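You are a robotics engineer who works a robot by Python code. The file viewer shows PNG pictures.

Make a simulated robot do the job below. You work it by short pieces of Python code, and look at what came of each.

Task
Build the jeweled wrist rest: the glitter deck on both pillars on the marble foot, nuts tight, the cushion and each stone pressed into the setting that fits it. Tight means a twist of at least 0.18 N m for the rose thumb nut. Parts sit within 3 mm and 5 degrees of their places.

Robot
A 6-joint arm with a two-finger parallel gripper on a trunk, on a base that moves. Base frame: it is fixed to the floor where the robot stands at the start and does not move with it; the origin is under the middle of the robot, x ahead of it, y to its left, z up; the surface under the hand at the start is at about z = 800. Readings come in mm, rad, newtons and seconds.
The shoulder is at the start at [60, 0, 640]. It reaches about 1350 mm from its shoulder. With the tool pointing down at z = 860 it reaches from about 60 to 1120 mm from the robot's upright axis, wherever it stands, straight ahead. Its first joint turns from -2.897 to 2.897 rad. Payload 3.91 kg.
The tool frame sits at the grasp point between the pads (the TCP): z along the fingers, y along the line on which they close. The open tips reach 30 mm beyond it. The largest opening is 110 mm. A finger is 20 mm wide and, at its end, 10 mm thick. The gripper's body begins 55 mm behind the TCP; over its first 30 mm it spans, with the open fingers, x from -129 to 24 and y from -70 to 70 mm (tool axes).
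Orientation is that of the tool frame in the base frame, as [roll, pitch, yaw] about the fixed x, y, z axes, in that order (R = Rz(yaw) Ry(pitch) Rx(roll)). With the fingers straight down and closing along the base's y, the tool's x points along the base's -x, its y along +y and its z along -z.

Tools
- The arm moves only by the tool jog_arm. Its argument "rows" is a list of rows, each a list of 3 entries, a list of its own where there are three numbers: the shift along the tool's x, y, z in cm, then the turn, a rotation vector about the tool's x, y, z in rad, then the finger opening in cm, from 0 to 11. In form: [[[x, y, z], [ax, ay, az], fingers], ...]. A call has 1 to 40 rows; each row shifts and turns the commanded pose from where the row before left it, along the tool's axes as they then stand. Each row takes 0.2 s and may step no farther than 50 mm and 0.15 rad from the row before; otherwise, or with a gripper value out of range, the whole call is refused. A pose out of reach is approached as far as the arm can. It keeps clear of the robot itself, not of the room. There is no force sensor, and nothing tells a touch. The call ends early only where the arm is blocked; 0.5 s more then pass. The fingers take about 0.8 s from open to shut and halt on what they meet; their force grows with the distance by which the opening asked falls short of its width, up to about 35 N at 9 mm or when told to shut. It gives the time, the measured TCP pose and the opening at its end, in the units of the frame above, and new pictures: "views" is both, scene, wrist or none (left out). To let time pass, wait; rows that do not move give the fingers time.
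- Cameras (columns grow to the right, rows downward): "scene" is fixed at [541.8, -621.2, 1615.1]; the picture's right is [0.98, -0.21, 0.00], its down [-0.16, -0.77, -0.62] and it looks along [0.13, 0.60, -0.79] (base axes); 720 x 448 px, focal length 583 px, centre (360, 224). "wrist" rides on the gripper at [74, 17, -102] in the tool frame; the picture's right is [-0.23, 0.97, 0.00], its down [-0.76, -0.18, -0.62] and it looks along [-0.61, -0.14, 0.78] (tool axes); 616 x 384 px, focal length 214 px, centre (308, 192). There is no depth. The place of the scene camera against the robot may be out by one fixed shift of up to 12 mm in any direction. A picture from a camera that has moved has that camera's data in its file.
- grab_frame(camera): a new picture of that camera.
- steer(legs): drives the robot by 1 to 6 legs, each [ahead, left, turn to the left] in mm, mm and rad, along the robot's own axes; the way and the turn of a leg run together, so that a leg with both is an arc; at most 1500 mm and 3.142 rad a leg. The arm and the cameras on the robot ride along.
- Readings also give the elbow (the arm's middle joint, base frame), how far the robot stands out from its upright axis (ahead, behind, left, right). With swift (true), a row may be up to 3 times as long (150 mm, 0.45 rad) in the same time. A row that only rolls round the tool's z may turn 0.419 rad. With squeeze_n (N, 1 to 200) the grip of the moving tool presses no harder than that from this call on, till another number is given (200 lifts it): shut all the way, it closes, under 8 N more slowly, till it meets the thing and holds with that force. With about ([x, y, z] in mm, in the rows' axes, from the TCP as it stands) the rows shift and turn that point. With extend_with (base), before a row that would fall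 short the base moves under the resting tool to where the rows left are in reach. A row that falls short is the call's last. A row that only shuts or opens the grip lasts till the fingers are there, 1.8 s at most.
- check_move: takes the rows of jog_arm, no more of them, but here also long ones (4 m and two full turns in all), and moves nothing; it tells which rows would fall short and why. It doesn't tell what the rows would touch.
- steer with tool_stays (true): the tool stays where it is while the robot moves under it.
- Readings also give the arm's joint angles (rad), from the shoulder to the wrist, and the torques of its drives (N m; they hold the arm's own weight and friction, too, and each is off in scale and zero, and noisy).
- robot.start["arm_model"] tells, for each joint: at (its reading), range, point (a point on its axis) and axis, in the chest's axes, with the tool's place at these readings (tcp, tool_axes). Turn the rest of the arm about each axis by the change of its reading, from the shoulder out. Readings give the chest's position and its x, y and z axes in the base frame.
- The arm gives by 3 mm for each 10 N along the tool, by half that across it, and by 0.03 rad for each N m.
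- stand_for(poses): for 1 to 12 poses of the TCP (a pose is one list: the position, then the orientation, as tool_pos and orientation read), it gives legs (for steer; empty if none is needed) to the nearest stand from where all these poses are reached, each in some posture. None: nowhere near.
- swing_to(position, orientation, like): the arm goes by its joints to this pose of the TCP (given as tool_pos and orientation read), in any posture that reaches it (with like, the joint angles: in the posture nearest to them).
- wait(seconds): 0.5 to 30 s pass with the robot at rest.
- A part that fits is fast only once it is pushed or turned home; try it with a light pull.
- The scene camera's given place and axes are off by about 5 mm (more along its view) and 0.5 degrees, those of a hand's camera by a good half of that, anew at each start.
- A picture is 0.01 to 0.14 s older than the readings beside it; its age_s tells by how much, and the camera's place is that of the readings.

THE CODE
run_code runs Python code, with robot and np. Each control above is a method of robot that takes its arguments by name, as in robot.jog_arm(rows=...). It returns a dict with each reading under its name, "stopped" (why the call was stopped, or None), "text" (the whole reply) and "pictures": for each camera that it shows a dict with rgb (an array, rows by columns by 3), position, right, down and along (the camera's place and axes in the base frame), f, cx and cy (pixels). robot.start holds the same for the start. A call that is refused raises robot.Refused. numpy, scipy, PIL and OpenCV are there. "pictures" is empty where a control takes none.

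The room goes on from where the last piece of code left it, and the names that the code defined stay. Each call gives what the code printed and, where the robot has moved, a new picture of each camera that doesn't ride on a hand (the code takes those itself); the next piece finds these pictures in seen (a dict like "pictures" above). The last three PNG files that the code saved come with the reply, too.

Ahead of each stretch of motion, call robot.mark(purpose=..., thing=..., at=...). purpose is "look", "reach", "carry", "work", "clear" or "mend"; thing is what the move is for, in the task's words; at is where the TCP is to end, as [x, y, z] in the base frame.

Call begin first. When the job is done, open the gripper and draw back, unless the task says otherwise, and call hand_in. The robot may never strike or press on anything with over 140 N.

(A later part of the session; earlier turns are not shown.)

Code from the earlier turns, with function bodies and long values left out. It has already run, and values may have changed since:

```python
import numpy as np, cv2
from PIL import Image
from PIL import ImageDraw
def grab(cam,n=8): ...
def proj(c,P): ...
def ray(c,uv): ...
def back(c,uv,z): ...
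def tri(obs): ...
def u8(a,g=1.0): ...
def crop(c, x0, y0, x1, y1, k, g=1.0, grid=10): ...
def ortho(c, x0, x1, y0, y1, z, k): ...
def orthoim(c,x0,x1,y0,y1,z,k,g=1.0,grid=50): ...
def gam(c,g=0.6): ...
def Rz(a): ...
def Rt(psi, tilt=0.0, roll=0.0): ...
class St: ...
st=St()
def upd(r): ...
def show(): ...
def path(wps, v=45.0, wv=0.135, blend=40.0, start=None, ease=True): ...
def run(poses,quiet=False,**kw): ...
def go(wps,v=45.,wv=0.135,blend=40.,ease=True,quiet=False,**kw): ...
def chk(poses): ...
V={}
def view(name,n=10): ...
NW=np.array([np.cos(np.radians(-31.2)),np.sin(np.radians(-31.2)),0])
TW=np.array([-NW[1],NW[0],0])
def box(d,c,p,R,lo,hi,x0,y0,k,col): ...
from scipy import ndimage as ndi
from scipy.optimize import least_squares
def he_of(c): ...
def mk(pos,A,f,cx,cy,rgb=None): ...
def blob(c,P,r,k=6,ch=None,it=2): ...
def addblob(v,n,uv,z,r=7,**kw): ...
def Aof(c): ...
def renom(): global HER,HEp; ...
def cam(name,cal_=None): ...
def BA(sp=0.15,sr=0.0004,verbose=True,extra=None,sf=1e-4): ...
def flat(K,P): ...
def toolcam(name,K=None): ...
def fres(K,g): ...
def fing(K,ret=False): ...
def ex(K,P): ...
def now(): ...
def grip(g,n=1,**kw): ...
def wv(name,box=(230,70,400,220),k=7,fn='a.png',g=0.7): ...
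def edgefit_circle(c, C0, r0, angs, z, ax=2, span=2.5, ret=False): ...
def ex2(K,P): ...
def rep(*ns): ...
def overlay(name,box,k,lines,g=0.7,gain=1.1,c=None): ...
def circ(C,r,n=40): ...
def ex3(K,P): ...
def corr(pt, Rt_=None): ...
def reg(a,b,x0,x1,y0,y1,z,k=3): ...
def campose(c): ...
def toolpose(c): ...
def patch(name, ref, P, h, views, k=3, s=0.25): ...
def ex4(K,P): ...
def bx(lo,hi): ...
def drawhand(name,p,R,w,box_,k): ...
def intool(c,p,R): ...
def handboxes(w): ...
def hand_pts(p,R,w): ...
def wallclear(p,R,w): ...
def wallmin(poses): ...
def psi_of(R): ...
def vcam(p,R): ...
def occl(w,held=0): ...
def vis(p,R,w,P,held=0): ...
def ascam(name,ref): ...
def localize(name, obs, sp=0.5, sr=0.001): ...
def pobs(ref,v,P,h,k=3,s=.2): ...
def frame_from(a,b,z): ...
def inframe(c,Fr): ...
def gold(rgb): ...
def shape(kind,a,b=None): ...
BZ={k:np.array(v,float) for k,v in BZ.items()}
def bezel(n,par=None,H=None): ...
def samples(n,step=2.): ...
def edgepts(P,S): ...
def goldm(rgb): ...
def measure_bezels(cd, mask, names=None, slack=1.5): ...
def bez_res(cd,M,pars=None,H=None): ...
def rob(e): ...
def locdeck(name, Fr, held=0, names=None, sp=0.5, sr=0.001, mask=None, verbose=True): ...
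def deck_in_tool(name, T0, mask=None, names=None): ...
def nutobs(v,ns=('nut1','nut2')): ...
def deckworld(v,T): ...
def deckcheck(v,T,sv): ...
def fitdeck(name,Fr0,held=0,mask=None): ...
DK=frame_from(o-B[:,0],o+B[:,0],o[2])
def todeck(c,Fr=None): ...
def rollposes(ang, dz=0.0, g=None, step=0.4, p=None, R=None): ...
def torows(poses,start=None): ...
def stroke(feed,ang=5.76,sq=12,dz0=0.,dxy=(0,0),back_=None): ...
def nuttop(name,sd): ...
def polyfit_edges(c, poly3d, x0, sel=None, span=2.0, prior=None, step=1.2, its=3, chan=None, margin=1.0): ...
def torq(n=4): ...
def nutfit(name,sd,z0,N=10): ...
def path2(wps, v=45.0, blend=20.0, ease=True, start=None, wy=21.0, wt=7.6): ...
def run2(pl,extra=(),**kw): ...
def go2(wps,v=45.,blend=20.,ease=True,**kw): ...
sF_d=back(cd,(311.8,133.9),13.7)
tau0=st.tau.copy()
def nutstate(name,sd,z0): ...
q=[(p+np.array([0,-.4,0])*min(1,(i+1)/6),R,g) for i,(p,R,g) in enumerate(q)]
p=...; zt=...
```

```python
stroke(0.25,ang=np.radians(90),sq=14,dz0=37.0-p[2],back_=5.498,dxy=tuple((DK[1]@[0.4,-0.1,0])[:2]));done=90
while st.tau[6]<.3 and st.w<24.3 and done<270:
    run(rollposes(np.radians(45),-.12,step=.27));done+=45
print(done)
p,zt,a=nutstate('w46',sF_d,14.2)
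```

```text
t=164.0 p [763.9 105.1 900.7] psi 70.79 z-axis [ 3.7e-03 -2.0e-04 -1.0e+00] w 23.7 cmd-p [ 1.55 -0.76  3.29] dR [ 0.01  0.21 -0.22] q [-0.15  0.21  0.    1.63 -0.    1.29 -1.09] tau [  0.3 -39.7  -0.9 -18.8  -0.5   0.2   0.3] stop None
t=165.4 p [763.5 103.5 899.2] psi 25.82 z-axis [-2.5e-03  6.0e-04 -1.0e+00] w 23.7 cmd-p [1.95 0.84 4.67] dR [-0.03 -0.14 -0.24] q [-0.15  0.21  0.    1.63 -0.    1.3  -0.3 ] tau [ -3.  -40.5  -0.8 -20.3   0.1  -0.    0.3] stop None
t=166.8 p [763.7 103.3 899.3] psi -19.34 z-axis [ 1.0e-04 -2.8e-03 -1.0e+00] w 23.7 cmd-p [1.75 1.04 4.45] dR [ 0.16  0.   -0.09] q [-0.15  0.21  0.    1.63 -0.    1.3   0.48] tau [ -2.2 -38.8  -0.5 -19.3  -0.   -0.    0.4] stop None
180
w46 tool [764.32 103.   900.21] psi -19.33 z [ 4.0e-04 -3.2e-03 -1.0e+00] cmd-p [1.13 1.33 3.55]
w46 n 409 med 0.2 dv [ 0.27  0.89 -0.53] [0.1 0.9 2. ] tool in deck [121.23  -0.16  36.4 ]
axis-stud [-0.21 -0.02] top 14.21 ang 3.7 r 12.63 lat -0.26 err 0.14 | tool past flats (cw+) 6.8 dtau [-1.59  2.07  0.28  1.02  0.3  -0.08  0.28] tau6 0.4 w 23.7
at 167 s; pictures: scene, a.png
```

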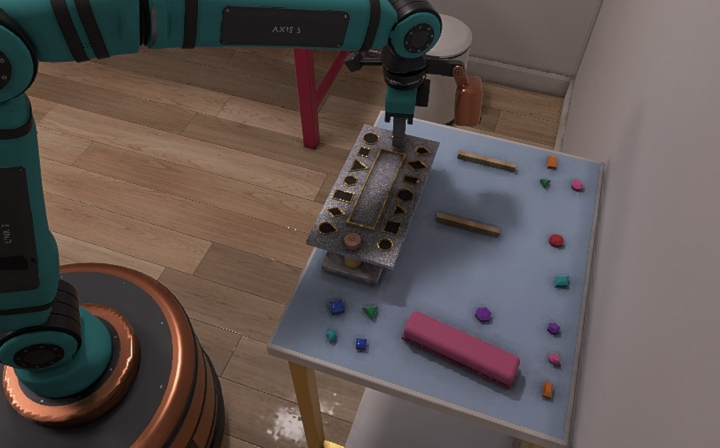

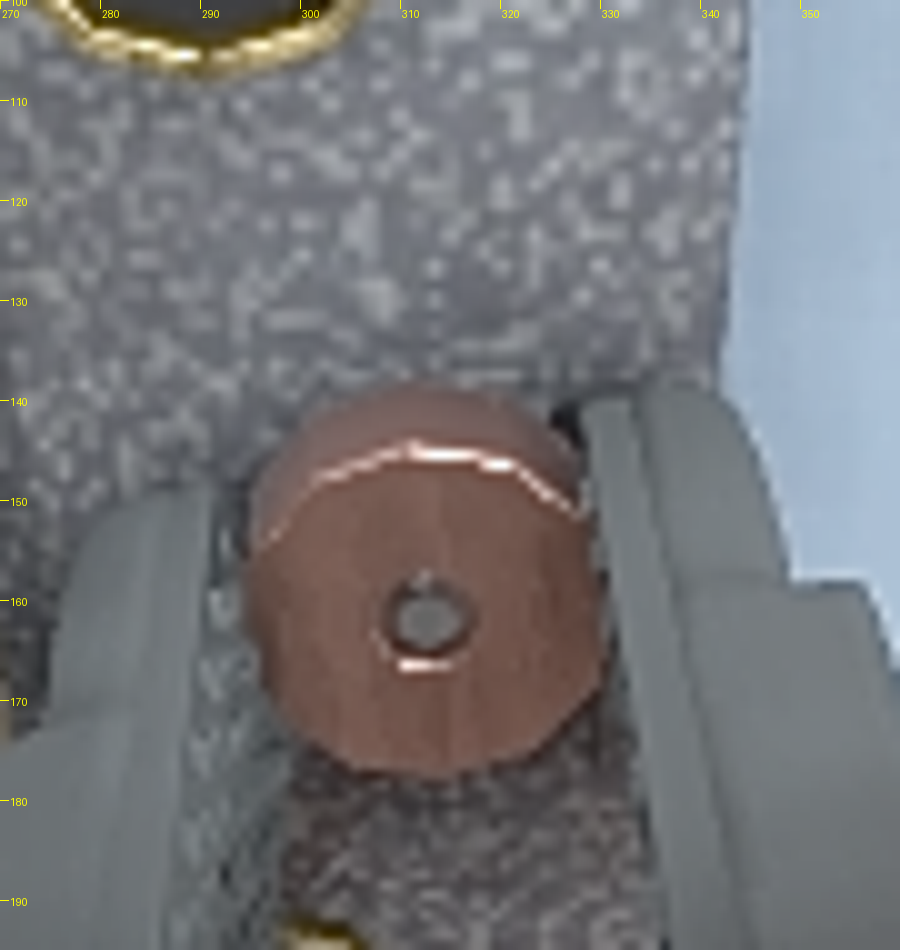

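```python
for i in range(4):
    run(rollposes(np.radians(9),step=.08),squeeze_n=26);p,zt,a=nutstate('w47',sF_d,14.1)
    if st.tau[6]>.42 and i>=1: break
fitdeck('w47',DK,1)
```

```text
t=167.8 p [763.5 103.4 899.4] psi -27.77 z-axis [-0.0017 -0.0032 -1.    ] w 24.0 cmd-p [1.95 0.94 4.35] dR [ 0.18 -0.1  -0.66] q [-0.15  0.21  0.    1.63 -0.    1.3   0.64] tau [ -2.2 -41.5  -1.7 -21.6   0.   -0.    0.4] stop None
w47 tool [763.81 104.6  900.08] psi -27.78 z [-0.0019 -0.0041 -1.    ] cmd-p [ 1.64 -0.26  3.68]
w47 n 420 med 0.17 dv [ 0.48 -0.66 -0.28] [-1.2  0.4  1.7] tool in deck [1.2111e+02 1.1000e-01 3.6510e+01]
axis-stud [-0.42  0.27] top 14.30 ang 2.1 r 12.71 lat -0.62 err 0.18 | tool past flats (cw+) 13.7 dtau [-1.57 -0.65 -0.89 -1.3   0.34 -0.12  0.26] tau6 0.38 w 24.0
t=169.0 p [763.1 103.6 899.6] psi -37.51 z-axis [-0.0041  0.0012 -1.    ] w 24.6 cmd-p [2.35 0.74 4.15] dR [-0.07 -0.24  0.08] q [-0.15  0.21  0.    1.63  0.    1.3   0.8 ] tau [  1.3 -39.9  -1.  -19.3  -0.8   0.2   0.4] stop None
w47 tool [763.02 103.89 900.17] psi -37.45 z [-3.6e-03 -8.0e-04 -1.0e+00] cmd-p [2.43 0.45 3.59]
w47 n 388 med 0.18 dv [ 0.88  0.01 -0.45] [-1.9  0.4  1.8] tool in deck [120.88   0.43  36.44]
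axis-stud [-0.6   0.66] top 14.59 ang 1.3 r 12.61 lat -0.78 err 0.12 | tool past flats (cw+) -7.4 dtau [ 1.93  0.95 -0.18  1.05 -0.47  0.14  0.26] tau6 0.38 w 24.6
t=170.0 p [763.  103.7 899.4] psi -46.10 z-axis [-0.0025  0.0018 -1.    ] w 25.1 cmd-p [2.45 0.64 4.35] dR [-0.1  -0.14 -0.33] q [-0.15  0.21  0.    1.63  0.    1.3   0.95] tau [  1.5 -40.1  -1.1 -18.7  -1.    0.3   0.3] stop None
w47 tool [763.15 104.58 899.8 ] psi -46.10 z [-0.0031  0.0015 -1.    ] cmd-p [ 2.31 -0.24  3.95]
w47 n 305 med 0.17 dv [ 0.57 -0.62 -0.33] [-1.2  0.3  0. ] tool in deck [120.83   0.61  36.19]
axis-stud [-0.57  0.88] top 14.65 ang 23.8 r 12.71 lat -0.80 err 0.16 | tool past flats (cw+) -6.2 dtau [ 2.09  0.78 -0.29  1.66 -0.62  0.21  0.14] tau6 0.26 w 25.1
t=170.9 p [763.2 103.7 899.3] psi -55.32 z-axis [-0.0035 -0.0012 -1.    ] w 24.6 cmd-p [2.25 0.64 4.45] dR [ 0.07 -0.2  -0.1 ] q [-0.15  0.21  0.    1.63 -0.    1.3   1.12] tau [ -1.3 -40.   -0.7 -18.8  -0.9   0.7   0.2] stop None
w47 tool [763.31 103.86 900.  ] psi -55.33 z [-0.0029 -0.0031 -1.    ] cmd-p [2.15 0.47 3.75]
w47 n 270 med 0.16 dv [ 0.64 -0.05 -0.73] [-1.4  0.7 -0.4] tool in deck [120.82   0.34  35.99]
axis-stud [-0.7   0.54] top 14.82 ang 6.9 r 12.53 lat -0.95 err 0.17 | tool past flats (cw+) -13.9 dtau [-0.69  0.88  0.06  1.55 -0.52  0.64  0.07] tau6 0.19 w 24.6
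w47 n 270 med 0.1 o [ -49.48 -109.18   36.09] rot [  -0.61   -0.3  -114.33]
deck [702.14   0.87 863.86] ang 58.98 normal [-5.0e-04 -4.6e-03  1.0e+00]
at 171 s; pictures: scene, a.png
```

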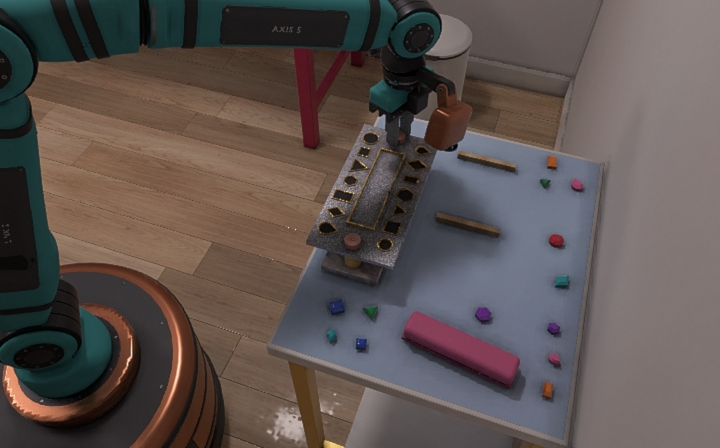

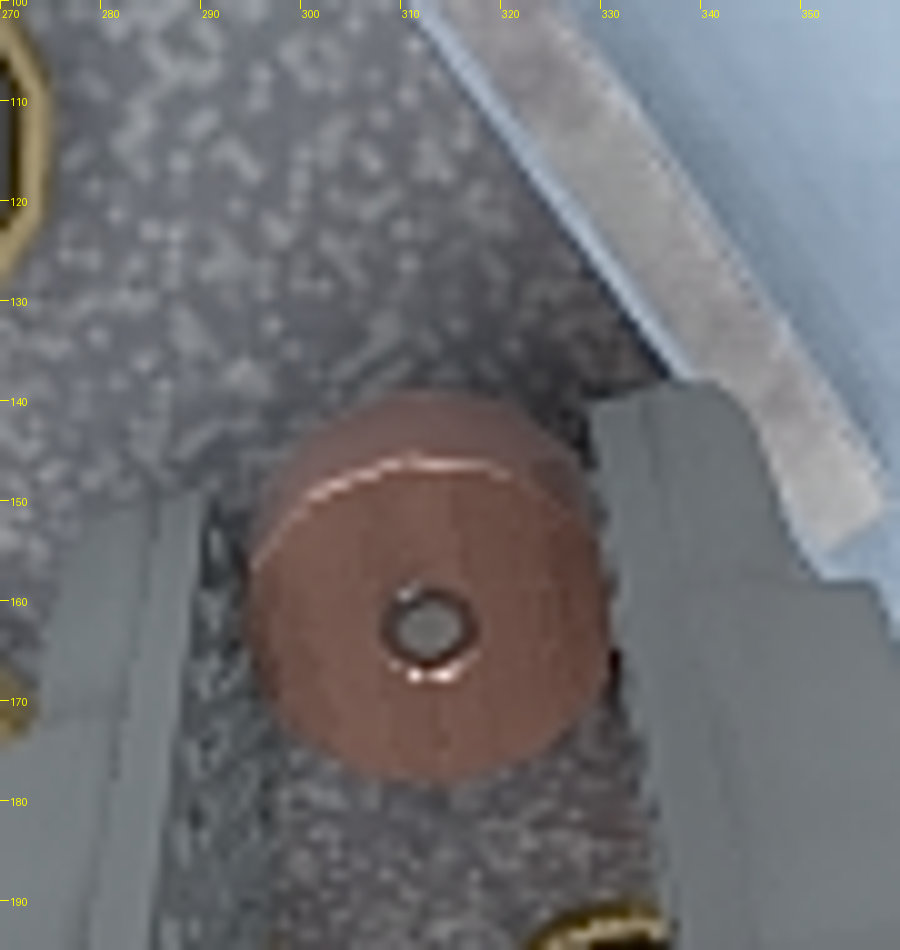

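```python
ZT=800.6
ST0={'sqL':(336.8,307),'triL':(370.5,311),'rhS':(331.5,336),'sqS':(361.3,343.5),'hexL':(483.3,313.8),'hexS':(553.8,328),'dropS':(554.3,359.5),'rectS':(547.7,390),'rhL':(562,281),'roundL':(556.5,240),'roundS':(399.7,137.5),'rectL':(552,162),'triS':(545,182),'dropL':(577.5,185)}
STP={n:back(cam('s0'),uv,ZT+5) for n,uv in ST0.items()}
def visible(v,P,r=14,held=None):
    c=cam(v);d=(P-c['position'])@c['along']
    if d<30:return None
    U=proj(c,np.vstack([circ(P+[0,0,-4],r,12),circ(P+[0,0,4],r,12)]))
    if U.min()<1 or U[:,0].max()>615 or U[:,1].max()>383:return None
    m=occl(V[v]['w'],V[v]['w']<30)
    if m[U[:,1].astype(int),U[:,0].astype(int)].any():return None
    return U
WV=['w0','w1','w2','w3','w4','w5','w6','w7','w8','w9','w10','w11','w12','w13','w14','w17','w18','w20','w21','w22','w23','w24','w25','w26','w27','w36','w37','w38','w39']
tiles=[];SV={}
for n,P in STP.items():
    L=[(np.ptp(U[:,0])*np.ptp(U[:,1]),v) for v in WV for U in [visible(v,P)] if U is not None];L.sort(reverse=True);SV[n]=[v for _,v in L]
    print(n,P.round(1),'n %.0f t %.0f'%(P@NW,P@TW),SV[n])
def tile(v,P,h=24,S=280):
    c=cam(v);u=proj(c,P);h=int(np.ceil(max(np.ptp(proj(c,circ(P,20)),axis=0))/2));x,y=int(u[0]),int(u[1])
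    I=np.pad(u8(gam(c,.6)['rgb'],1.1),((80,80),(80,80),(0,0)));im=Image.fromarray(I[y+80-h:y+80+h,x+80-h:x+80+h]).resize((S,S),Image.BICUBIC);ImageDraw.Draw(im).text((3,3),v,fill='yellow');return np.array(im)
def sheet(L,w=5):
    L=L+[L[0]*0]*(-len(L)%w);return Image.fromarray(np.concatenate([np.concatenate(L[i:i+w],1) for i in range(0,len(L),w)],0))
sheet([tile(v,STP[n]) for n,vs in [('hexL',['w7','w3','w36','w4','w5']),('rhL',['w36','w37','w17','w20','w7']),('roundL',['w13','w9','w36','w10','w20']),('triL',['w4','w5','w23','w25','w27']),('sqS',['w21','w22','w23','w25','w27'])] for v in vs]).save('a.png')
```

```text
sqL [ 596.5 -175.9  805.6] n 601 t 159 ['w26', 'w25', 'w24', 'w23', 'w27', 'w38', 'w0']
triL [ 646.4 -193.6  805.6] n 653 t 169 ['w7', 'w25', 'w24', 'w6', 'w5', 'w27', 'w23', 'w4', 'w26', 'w0']
rhS [ 579.6 -223.1  805.6] n 611 t 109 ['w25', 'w26', 'w24', 'w23', 'w27', 'w0']
sqS [ 621.  -244.5  805.6] n 658 t 113 ['w25', 'w24', 'w23', 'w27', 'w26', 'w0']
hexL [ 816.1 -234.5  805.6] n 820 t 222 ['w7', 'w6', 'w5', 'w4', 'w1', 'w0']
hexS [ 913.  -279.9  805.6] n 926 t 234 ['w3', 'w2', 'w6', 'w5', 'w4', 'w1']
dropS [ 892.8 -328.1  805.6] n 934 t 182 ['w4', 'w1', 'w0']
rectS [ 864.8 -369.6  805.6] n 931 t 132 ['w1', 'w0']
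rhL [ 960.  -203.9  805.6] n 927 t 323 ['w37', 'w36', 'w17', 'w7', 'w6', 'w5', 'w4', 'w1']
roundL [ 984.7 -125.7  805.6] n 907 t 403 ['w9', 'w14', 'w13', 'w37', 'w8', 'w36', 'w10', 'w11', 'w20', 'w18', 'w17', 'w2', 'w0']
roundS [786.  169.6 805.6] n 584 t 552 ['w14', 'w13', 'w25', 'w24', 'w39', 'w26', 'w23', 'w38', 'w1', 'w0']
rectL [1050.9   46.4  805.6] n 875 t 584 ['w12', 'w10', 'w11']
triS [1017.9    1.8  805.6] n 870 t 529 ['w12', 'w8', 'w10', 'w11', 'w1', 'w0']
dropL [1073.1  -17.4  805.6] n 927 t 541 ['w12', 'w36', 'w13', 'w10', 'w11']
at 171 s; pictures: a.png
```

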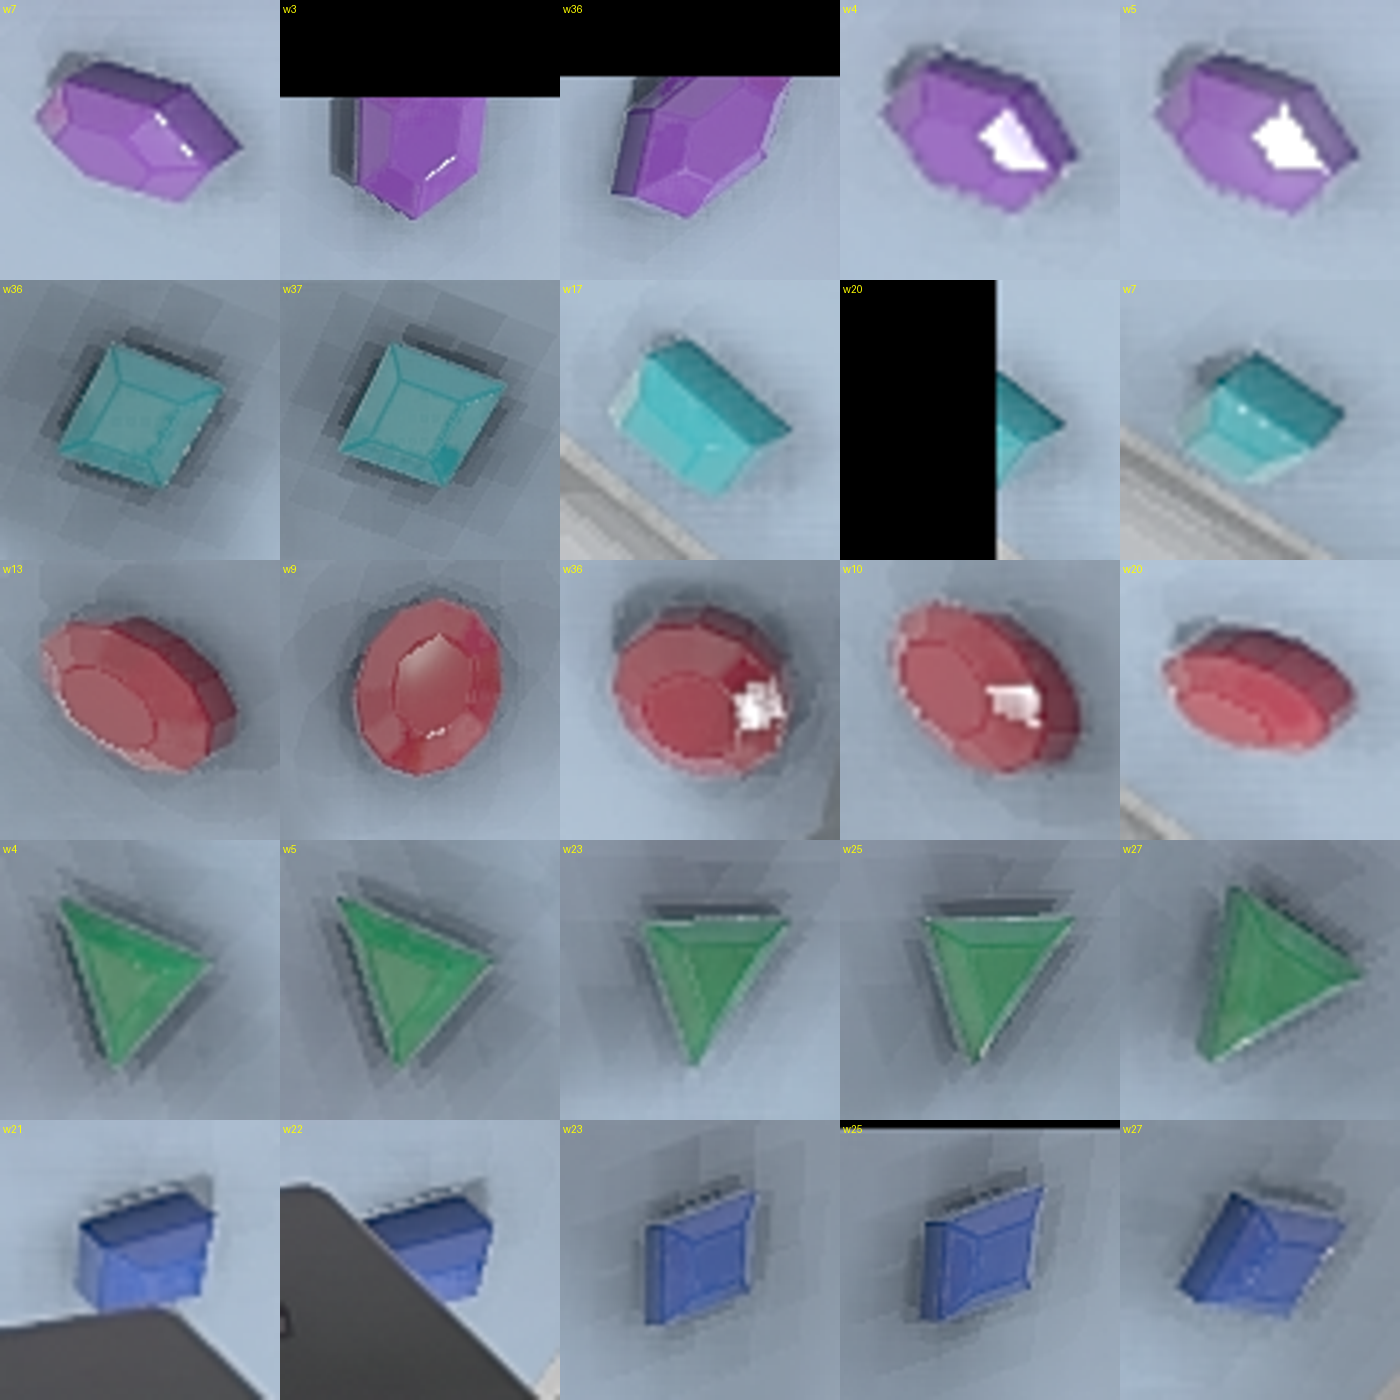

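```python
from scipy.spatial import ConvexHull
def offset_poly(P,d):
    n=len(P);out=[]
    for i in range(n):
        a,b,c=P[i-1],P[i],P[(i+1)%n];t1=(b-a)/np.linalg.norm(b-a);t2=(c-b)/np.linalg.norm(c-b);n1=np.array([t1[1],-t1[0]]);n2=np.array([t2[1],-t2[0]])
        out.append(b+d*(n1+n2)/(1+n1@n2))
    return np.array(out)
def outline(n,inset):
    a,b,du,dv=BZ[n];P=shape(n[:-1],a,b)+[0,dv if n[:4]=='drop' else 0];return offset_poly(P,-inset)
SG={'inset':1.5,'z0':0.,'hg':6.,'H':10.,'s':.55}
def stone_verts(n,G=None):
    G=G or SG;P=outline(n,G['inset']);k=len(P)
    return np.vstack([np.c_[P,np.full(k,G['z0'])],np.c_[P,np.full(k,G['hg'])],np.c_[P*G['s'],np.full(k,G['H'])]])
COL={'hex':(120,50,165),'rh':(50,150,150),'round':(175,40,50),'tri':(40,130,60),'sq':(45,65,160),'rect':(200,105,45),'drop':(200,80,135)}
def chroma(c,n,u):
    rgb=c['rgb'];x,y=int(u[0]),int(u[1]);t=np.array([120,140,165.]) if rgb.shape[1]==616 else np.array([130,140,160.])
    t/=np.linalg.norm(t);s=np.array(COL[n[:-1]],float);g=np.ones(3)/np.sqrt(3)
    s=s-(s@t)*t;s/=np.linalg.norm(s)
    if n[:-1] not in('sq',):
        e=g-(g@t)*t;e/=np.linalg.norm(e);s2=s-(s@e)*e
        if np.linalg.norm(s2)>.45:s=s2/np.linalg.norm(s2)
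    return (rgb@s).astype(np.float32)
def sil_obs(c,X,F,mask,span=2.5,step=1.):
    U=proj(c,X);h=ConvexHull(U).vertices;obs=[];md=mask
    for i,j in zip(h,np.roll(h,-1)):
        L=np.linalg.norm(U[j]-U[i])
        if L<2.2:continue
        t=(U[j]-U[i])/L;nn=np.array([t[1],-t[0]]);m=min(.5,1.3/L)
        for s in np.linspace(m,1-m,max(1,int((L-2.6)/step)+1)) if L>3.6 else [.5]:
            a=U[i]+s*(U[j]-U[i]);ss=np.arange(-span-2,span+2.01,.1);uv=a+ss[:,None]*nn
            if uv.min()<1 or uv[:,0].max()>F.shape[1]-1 or uv[:,1].max()>F.shape[0]-1:continue
            if md is not None and md[uv[:,1].astype(int),uv[:,0].astype(int)].any():continue
            g=ndi.map_coordinates(F,[uv[:,1]-.5,uv[:,0]-.5],order=1);bg=np.median(g[-8:]);top=g[:len(g)//2+10].max()
            if top-bg<6:continue
            k=np.nonzero(g>bg+.3*(top-bg))[0][-1]
            if k>len(g)-10 or k<14:continue
            lv=g[max(0,k-16):k+1].max();th=(lv+bg)/2;k=np.nonzero(g[:k+12]>th)[0][-1]
            if k>=len(g)-1:continue
            so=ss[k]+.1*(g[k]-th)/max(g[k]-g[k+1],1e-6)
            if abs(so)<=span:obs.append((i,j,s,a+so*nn))
    return obs
def sil_res(c,X,obs):
    if not obs:return np.zeros(0)
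    U=proj(c,X);i=np.array([o[0] for o in obs]);j=np.array([o[1] for o in obs]);Q=np.array([o[3] for o in obs]);t=U[j]-U[i];t/=np.linalg.norm(t,axis=1)[:,None];d=Q-U[i]
    return d[:,0]*t[:,1]-d[:,1]*t[:,0]
def place(X,x,y,yaw,z=None): return X@Rz(yaw).T+[x,y,ZT if z is None else z]
SYM={'hex':60,'rh':180,'round':30,'tri':120,'sq':90,'rect':180,'drop':360}
def vmask(v):
    if v[0]=='s':return None
    if 'mask' not in V[v]:V[v]['mask']=occl(V[v]['w'],V[v]['w']<30)
    return V[v]['mask']
def init_stone(n,P,vs):
    X=stone_verts(n);best=None
    dat=[]
    for v in vs:
        c=cam(v);u=proj(c,P);F=chroma(c,n,u);k=3;o=ortho({**c,'rgb':F},P[0]-24,P[0]+24,P[1]-24,P[1]+24,ZT+4,k);dat.append((c,o))
    c,o=dat[0];m=o>(np.median(o)+np.percentile(o,97))/2-.1*(np.percentile(o,97)-np.median(o));L,_=ndi.label(m);m=ndi.binary_fill_holes(L==np.bincount(L[m]).argmax());cy,cx=ndi.center_of_mass(m)
    x,y=P[0]-24+(cx+.5)/3,P[1]+24-(cy+.5)/3
    for yaw in np.arange(0,SYM[n[:-1]],3.):
        W=back(c,proj(c,place(X,x,y,yaw)),ZT+4);pts=np.c_[(W[:,0]-P[0]+24)*3-.5,(P[1]+24-W[:,1])*3-.5];M=np.zeros(m.shape,np.uint8);cv2.fillConvexPoly(M,cv2.convexHull(np.round(pts).astype(np.int32)),1)
        my,mx=ndi.center_of_mass(M);M=ndi.shift(M,(cy-my,cx-mx),order=0);sc=(M&m).sum()/(M|m).sum()
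        if best is None or sc>best[0]:best=(sc,x+(cx-mx)/3,y-(cy-my)/3,yaw)
    return np.array(best[1:]),best[0]
SP={}
for n,P in STP.items():
    SP[n],sc=init_stone(n,P,SV[n][:1]);print(n,SP[n].round(1),round(sc,2))
```

```text
sqL [ 597.5 -176.1    6. ] 0.87
triL [ 647.3 -195.5  117. ] 0.83
rhS [ 579.2 -223.1  162. ] 0.81
sqS [ 621.1 -245.1   69. ] 0.88
hexL [ 819.  -235.9   48. ] 0.85
hexS [ 914.  -280.9   48. ] 0.86
dropS [ 896.4 -330.2   27. ] 0.92
rectS [ 866.1 -373.1  150. ] 0.84
rhL [ 960.  -204.3  114. ] 0.96
roundL [ 983.8 -127.4    0. ] 0.97
roundS [785.8 173.6   0. ] 0.68
rectL [1055.9   45.9  174. ] 0.73
triS [1020.1   -1.6   93. ] 0.85
dropL [1075.7  -16.5  183. ] 0.89
at 171 s; pictures: none, as the robot has not moved
```

```python
USE={n:[v for v in SV[n] if v not in('w6','w18','w24','w38','w39','w26')][:6]+['s0'] for n in STP}
USE['hexL']+=['w3','w36'];USE['sqS']+=['w21'];USE['triL']+=['w21'];USE['dropS']+=['w5'];USE['rhL']+=['w20'];USE['rectL']+=['w8']
CH={(n,v):chroma(cam(v),n,(0,0)) for n in USE for v in USE[n]};CAM={v:cam(v) for n in USE for v in USE[n]}
GS={n:dict(SG) for n in STP};SH={}
def fit_stone(n,free=('inset','z0','hg','H','s'),prior=None,its=(3,2,1.3)):
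    vs=USE[n];G=GS[n];x=np.concatenate([SP[n],[G[k] for k in free],np.zeros(2*len(vs))]);k=3+len(free);g0=np.array([SG[q] for q in free]);sg=np.array([{'inset':1,'z0':1.5,'hg':2,'H':2,'s':.05}[q] for q in free])
    def XX(x,i): return place(stone_verts(n,{**G,**dict(zip(free,x[3:k]))}),x[0]+x[k+2*i],x[1]+x[k+2*i+1],x[2])
    for span in its:
        O=[sil_obs(CAM[v],XX(x,i),CH[(n,v)],vmask(v),span if v[0]=='w' else 1.5) for i,v in enumerate(vs)]
        f=least_squares(lambda x:np.concatenate([rob(sil_res(CAM[v],XX(x,i),O[i])/.25)*.7 for i,v in enumerate(vs)]+[(x[3:k]-g0)/sg,x[k:]/.6]),x,max_nfev=15);x=f.x
    SP[n]=x[:3];G.update(dict(zip(free,x[3:k])));e=np.concatenate([sil_res(CAM[v],XX(x,i),O[i]) for i,v in enumerate(vs)])
    sd=np.sqrt(np.diag(np.linalg.inv(f.jac.T@f.jac)))
    print(n,x[:3].round(1),{q:round(float(G[q]),2) for q in free},'sd',sd[2:k].round(2),'n',len(e),'med %.2f'%np.median(np.abs(e)))
    for i,v in enumerate(vs):SH[(n,v)]=XX(x,i)
for n in STP: fit_stone(n)
```

```text
sqL [ 597.  -175.7    3.5] {'inset': 1.75, 'z0': 1.07, 'hg': 6.5, 'H': 10.0, 's': 0.55} sd [0.27 0.05 0.53 0.52 2.   0.05] n 310 med 0.10
triL [ 647.3 -195.3  115. ] {'inset': 1.68, 'z0': 0.76, 'hg': 5.22, 'H': 12.71, 's': 0.58} sd [0.12 0.04 0.41 0.42 0.99 0.05] n 608 med 0.11
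rhS [ 580.3 -222.5  161.6] {'inset': 1.69, 'z0': 0.52, 'hg': 6.65, 'H': 10.71, 's': 0.55} sd [0.41 0.05 0.51 0.51 0.66 0.05] n 223 med 0.13
sqS [ 621.1 -244.7   72.2] {'inset': 1.83, 'z0': -0.43, 'hg': 6.4, 'H': 11.13, 's': 0.56} sd [0.33 0.04 0.41 0.4  0.57 0.05] n 309 med 0.12
hexL [ 816.2 -235.5   50.7] {'inset': 1.76, 'z0': 0.34, 'hg': 7.43, 'H': 11.51, 's': 0.58} sd [0.3  0.04 0.29 0.28 0.46 0.04] n 434 med 0.14
hexS [ 913.1 -280.5   54.4] {'inset': 1.82, 'z0': 1.28, 'hg': 6.5, 'H': 11.81, 's': 0.58} sd [0.64 0.06 0.44 0.47 0.5  0.04] n 258 med 0.18
dropS [ 893.8 -329.2   22.3] {'inset': 1.54, 'z0': 0.5, 'hg': 8.02, 'H': 12.18, 's': 0.56} sd [1.07 0.08 0.46 0.52 0.5  0.04] n 116 med 0.07
rectS [ 864.5 -369.8  149.7] {'inset': 1.88, 'z0': 1.36, 'hg': 8.4, 'H': 12.58, 's': 0.57} sd [0.8  0.09 0.56 0.59 0.63 0.05] n 105 med 0.12
rhL [ 960.1 -204.5  113.6] {'inset': 1.31, 'z0': 0.59, 'hg': 6.04, 'H': 11.69, 's': 0.58} sd [0.1  0.03 0.26 0.4  0.3  0.03] n 509 med 0.10
roundL [ 984.1 -126.8   -3.2] {'inset': 1.24, 'z0': 0.71, 'hg': 7.62, 'H': 10.0, 's': 0.55} sd [0.5  0.03 0.36 0.33 2.   0.05] n 552 med 0.18
roundS [786.9 169.6  -2.3] {'inset': 2.15, 'z0': -0.71, 'hg': 7.13, 'H': 11.11, 's': 0.55} sd [2.43 0.07 0.5  0.5  0.55 0.05] n 112 med 0.13
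rectL [1051.    46.9  156.6] {'inset': 2.2, 'z0': 0.26, 'hg': 6.68, 'H': 11.58, 's': 0.6} sd [0.5  0.09 0.39 0.45 0.4  0.03] n 211 med 0.11
triS [ 1.0171e+03 -6.0000e-01  9.4200e+01] {'inset': 1.9, 'z0': 0.56, 'hg': 7.76, 'H': 11.74, 's': 0.56} sd [0.59 0.06 0.39 0.44 0.4  0.04] n 197 med 0.11
dropL [1072.6  -16.2  177.1] {'inset': 1.76, 'z0': -0.16, 'hg': 7.27, 'H': 11.38, 's': 0.55} sd [0.6  0.05 0.33 0.34 0.39 0.04] n 223 med 0.06
at 171 s; pictures: none, as the robot has not moved
```

```python
def tile2(n,v,X=None,S=280):
    c=cam(v);X=SH[(n,v)] if X is None else X;P=X.mean(0);u=proj(c,P);h=int(np.ceil(max(np.ptp(proj(c,circ(P,20)),axis=0))/2));x,y=int(u[0]),int(u[1])
    I=np.pad(u8(gam(c,.6)['rgb'],1.1),((80,80),(80,80),(0,0)));im=Image.fromarray(I[y+80-h:y+80+h,x+80-h:x+80+h]).resize((S,S),Image.BICUBIC);d=ImageDraw.Draw(im);d.text((3,3),n+' '+v,fill='yellow')
    U=(proj(c,X)-[x-h,y-h])*S/(2*h);k=len(X)//3
    for L in (U[ConvexHull(U).vertices],U[2*k:]): d.line([tuple(p) for p in np.vstack([L,L[:1]])],fill='yellow')
    return np.array(im)
sheet([tile2(n,USE[n][0]) for n in STP]+[tile2('dropS','s0'),tile2('dropL','s0'),tile2('dropL','w36'),tile2('rectS','s0'),tile2('rectL','s0'),tile2('roundS','w13')]).save('a.png')
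a=crop(gam(V['w4']),0,20,200,110,7,1.1);b=crop(gam(V['w21']),400,0,600,170,7,1.1)
Image.fromarray(np.concatenate([np.array(a),np.array(b)],0)).save('b.png')
crop(gam(V['w1']),40,0,170,80,10,1.1).save('c.png')
```

```text
at 171 s; pictures: a.png, b.png, c.png
```

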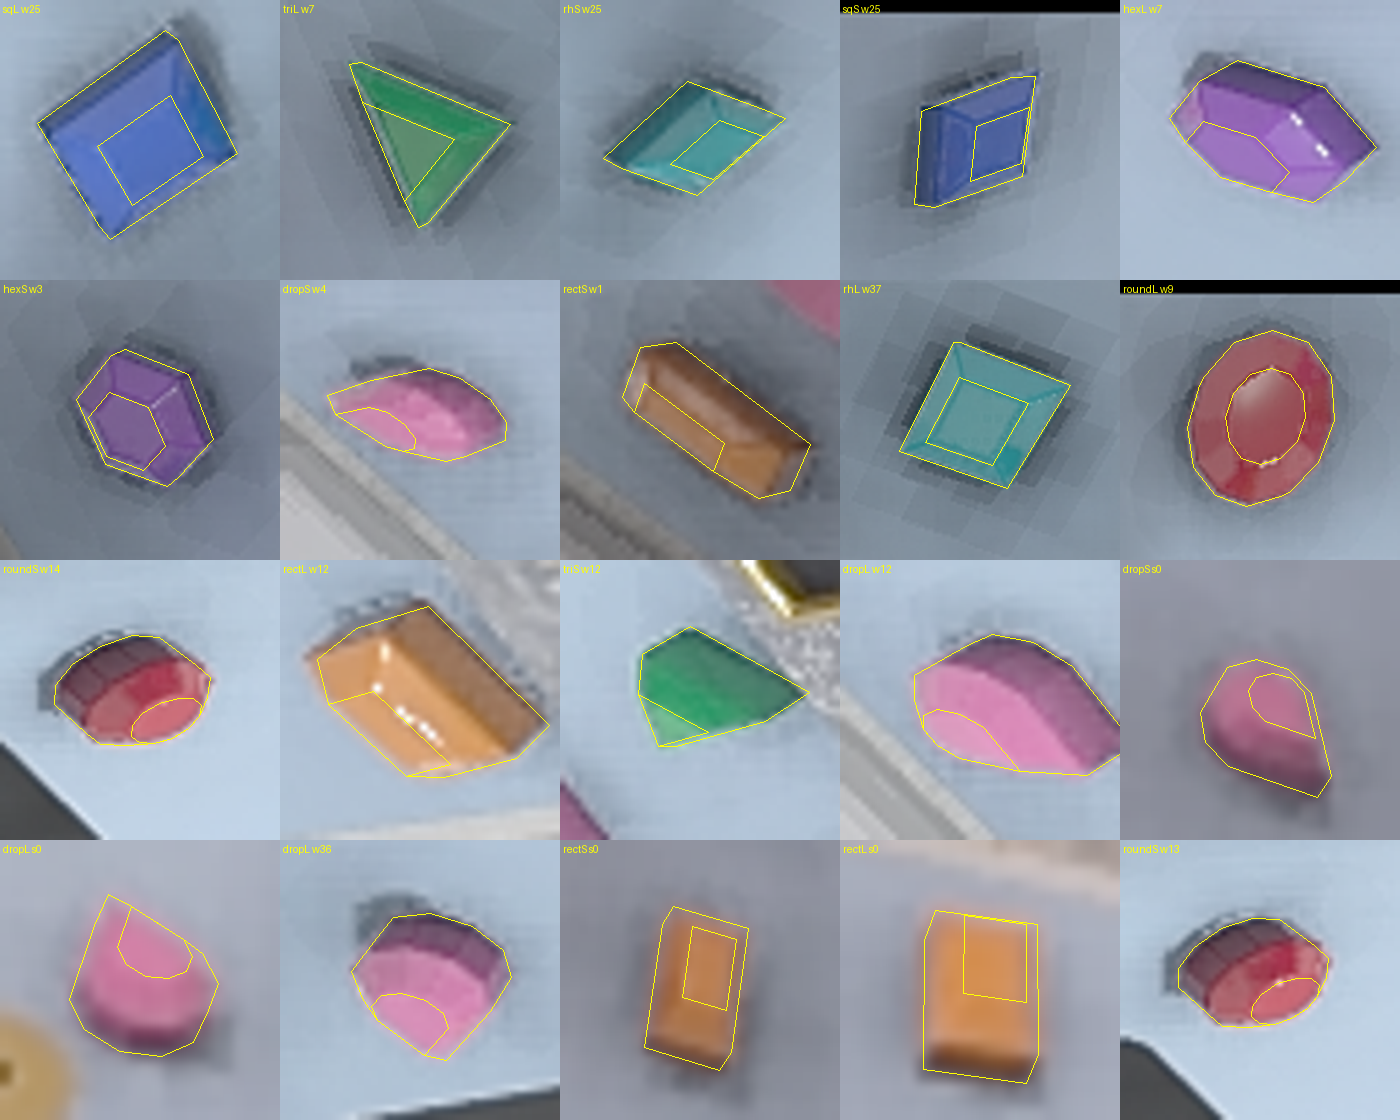

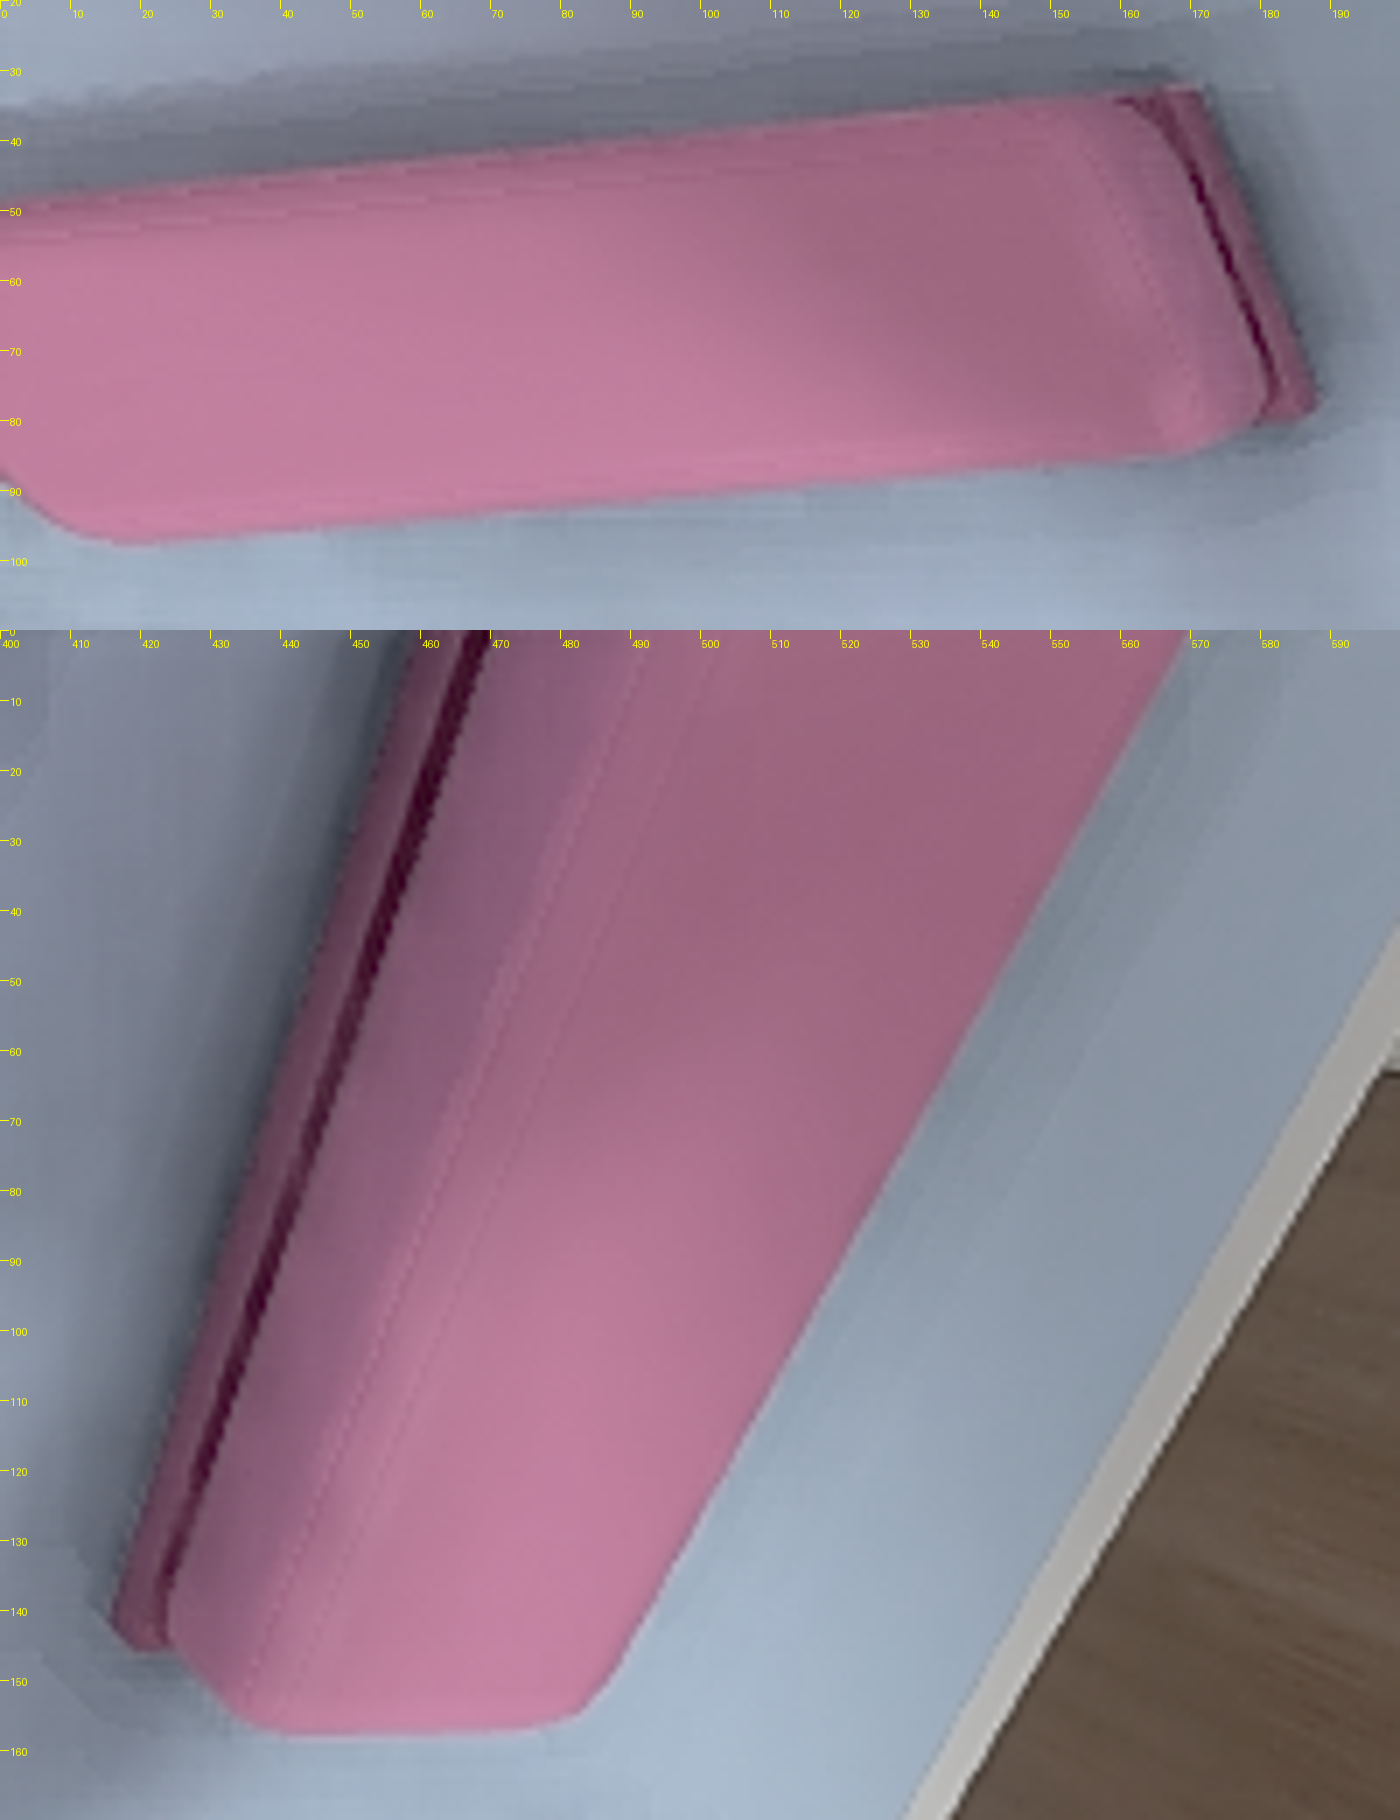

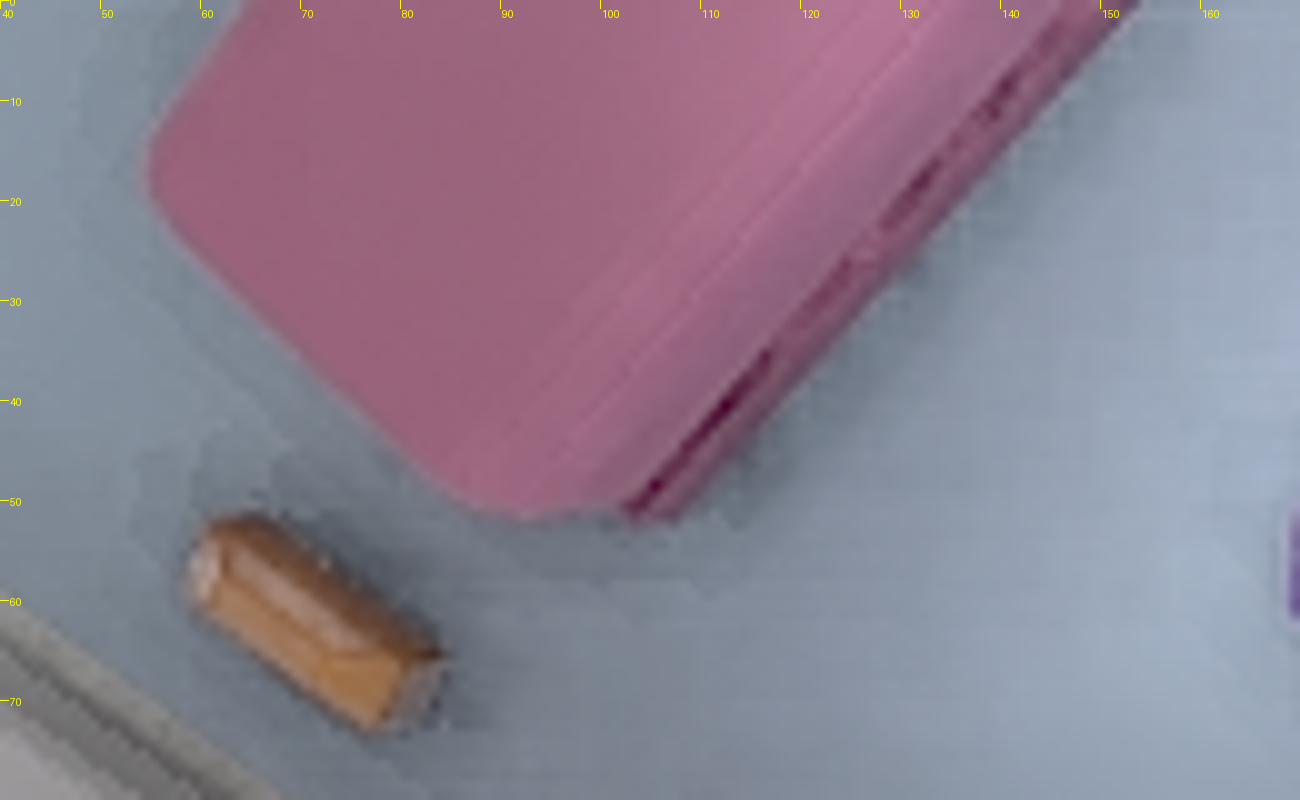

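```python
COL['cus']=(150,70,100)
def cushion_verts(a,b,hb,H,r):
    B=bx((-a,-b,0),(a,b,hb));T=[]
    for sx in(-1,1):
        for sy in(-1,1):
            for el in (0,30,60,90):
                for az in ((0,30,60,90) if el<90 else (0,)):
                    e,z=np.radians([el,az]);T.append([sx*(a-r+r*np.cos(e)*np.cos(z)),sy*(b-r+r*np.cos(e)*np.sin(z)),H-r+r*np.sin(e)])
    return np.vstack([B,T])
cv_=['s0','w0','w1','w4','w5','w7','w21','w22'];CC={v:cam(v) for v in cv_};CF={v:chroma(CC[v],'cusX',(0,0)) for v in cv_}
a=back(cam('s0'),(402,338),ZT);b=back(cam('s0'),(508,389),ZT);print(a,b,np.linalg.norm(a-b));t=(b-a)/np.linalg.norm(b-a);m=(a+b)/2+20.5*np.array([-t[1],t[0],0])
x=np.concatenate([[m[0],m[1],np.degrees(np.arctan2(t[1],t[0])),85.5,20.5,7,28,8],np.zeros(2*len(cv_))]);x0=x.copy()
XC=lambda x,i:place(cushion_verts(*x[3:8]),x[0]+x[8+2*i],x[1]+x[9+2*i],x[2])
for span in (6,4,2.5,1.5):
    O=[sil_obs(CC[v],XC(x,i),CF[v],vmask(v),span,step=3) for i,v in enumerate(cv_)]
    f=least_squares(lambda x:np.concatenate([rob(sil_res(CC[v],XC(x,i),O[i])/.3)*.7 for i,v in enumerate(cv_)]+[(x[3:8]-x0[3:8])/[2,2,2,8,3],x[8:]/.6]),x,max_nfev=15);x=f.x
print(x[:8].round(2),x[8:].round(1),[len(o) for o in O],[np.median(np.abs(sil_res(CC[v],XC(x,i),O[i]))).round(2) for i,v in enumerate(cv_)])
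CU=x[:8].copy()
```

```text
[ 683.64972156 -245.9379439   800.6       ] [ 811.90230104 -354.83536131  800.6       ] 168.2479469742214
[ 7.6038e+02 -2.8675e+02 -3.9860e+01  8.5370e+01  2.0160e+01  5.5000e-01
  3.3400e+01  8.4100e+00] [-0.1  0.5 -0.2 -0.2 -0.1 -0.6  0.1 -0.1 -0.  -0.1 -0.2  0.1 -0.   0.2
  0.5  0.2] [98, 58, 46, 133, 129, 105, 127, 134] [np.float64(0.18), np.float64(0.06), np.float64(0.05), np.float64(0.05), np.float64(0.06), np.float64(0.06), np.float64(0.08), np.float64(0.06)]
at 171 s; pictures: none, as the robot has not moved
```

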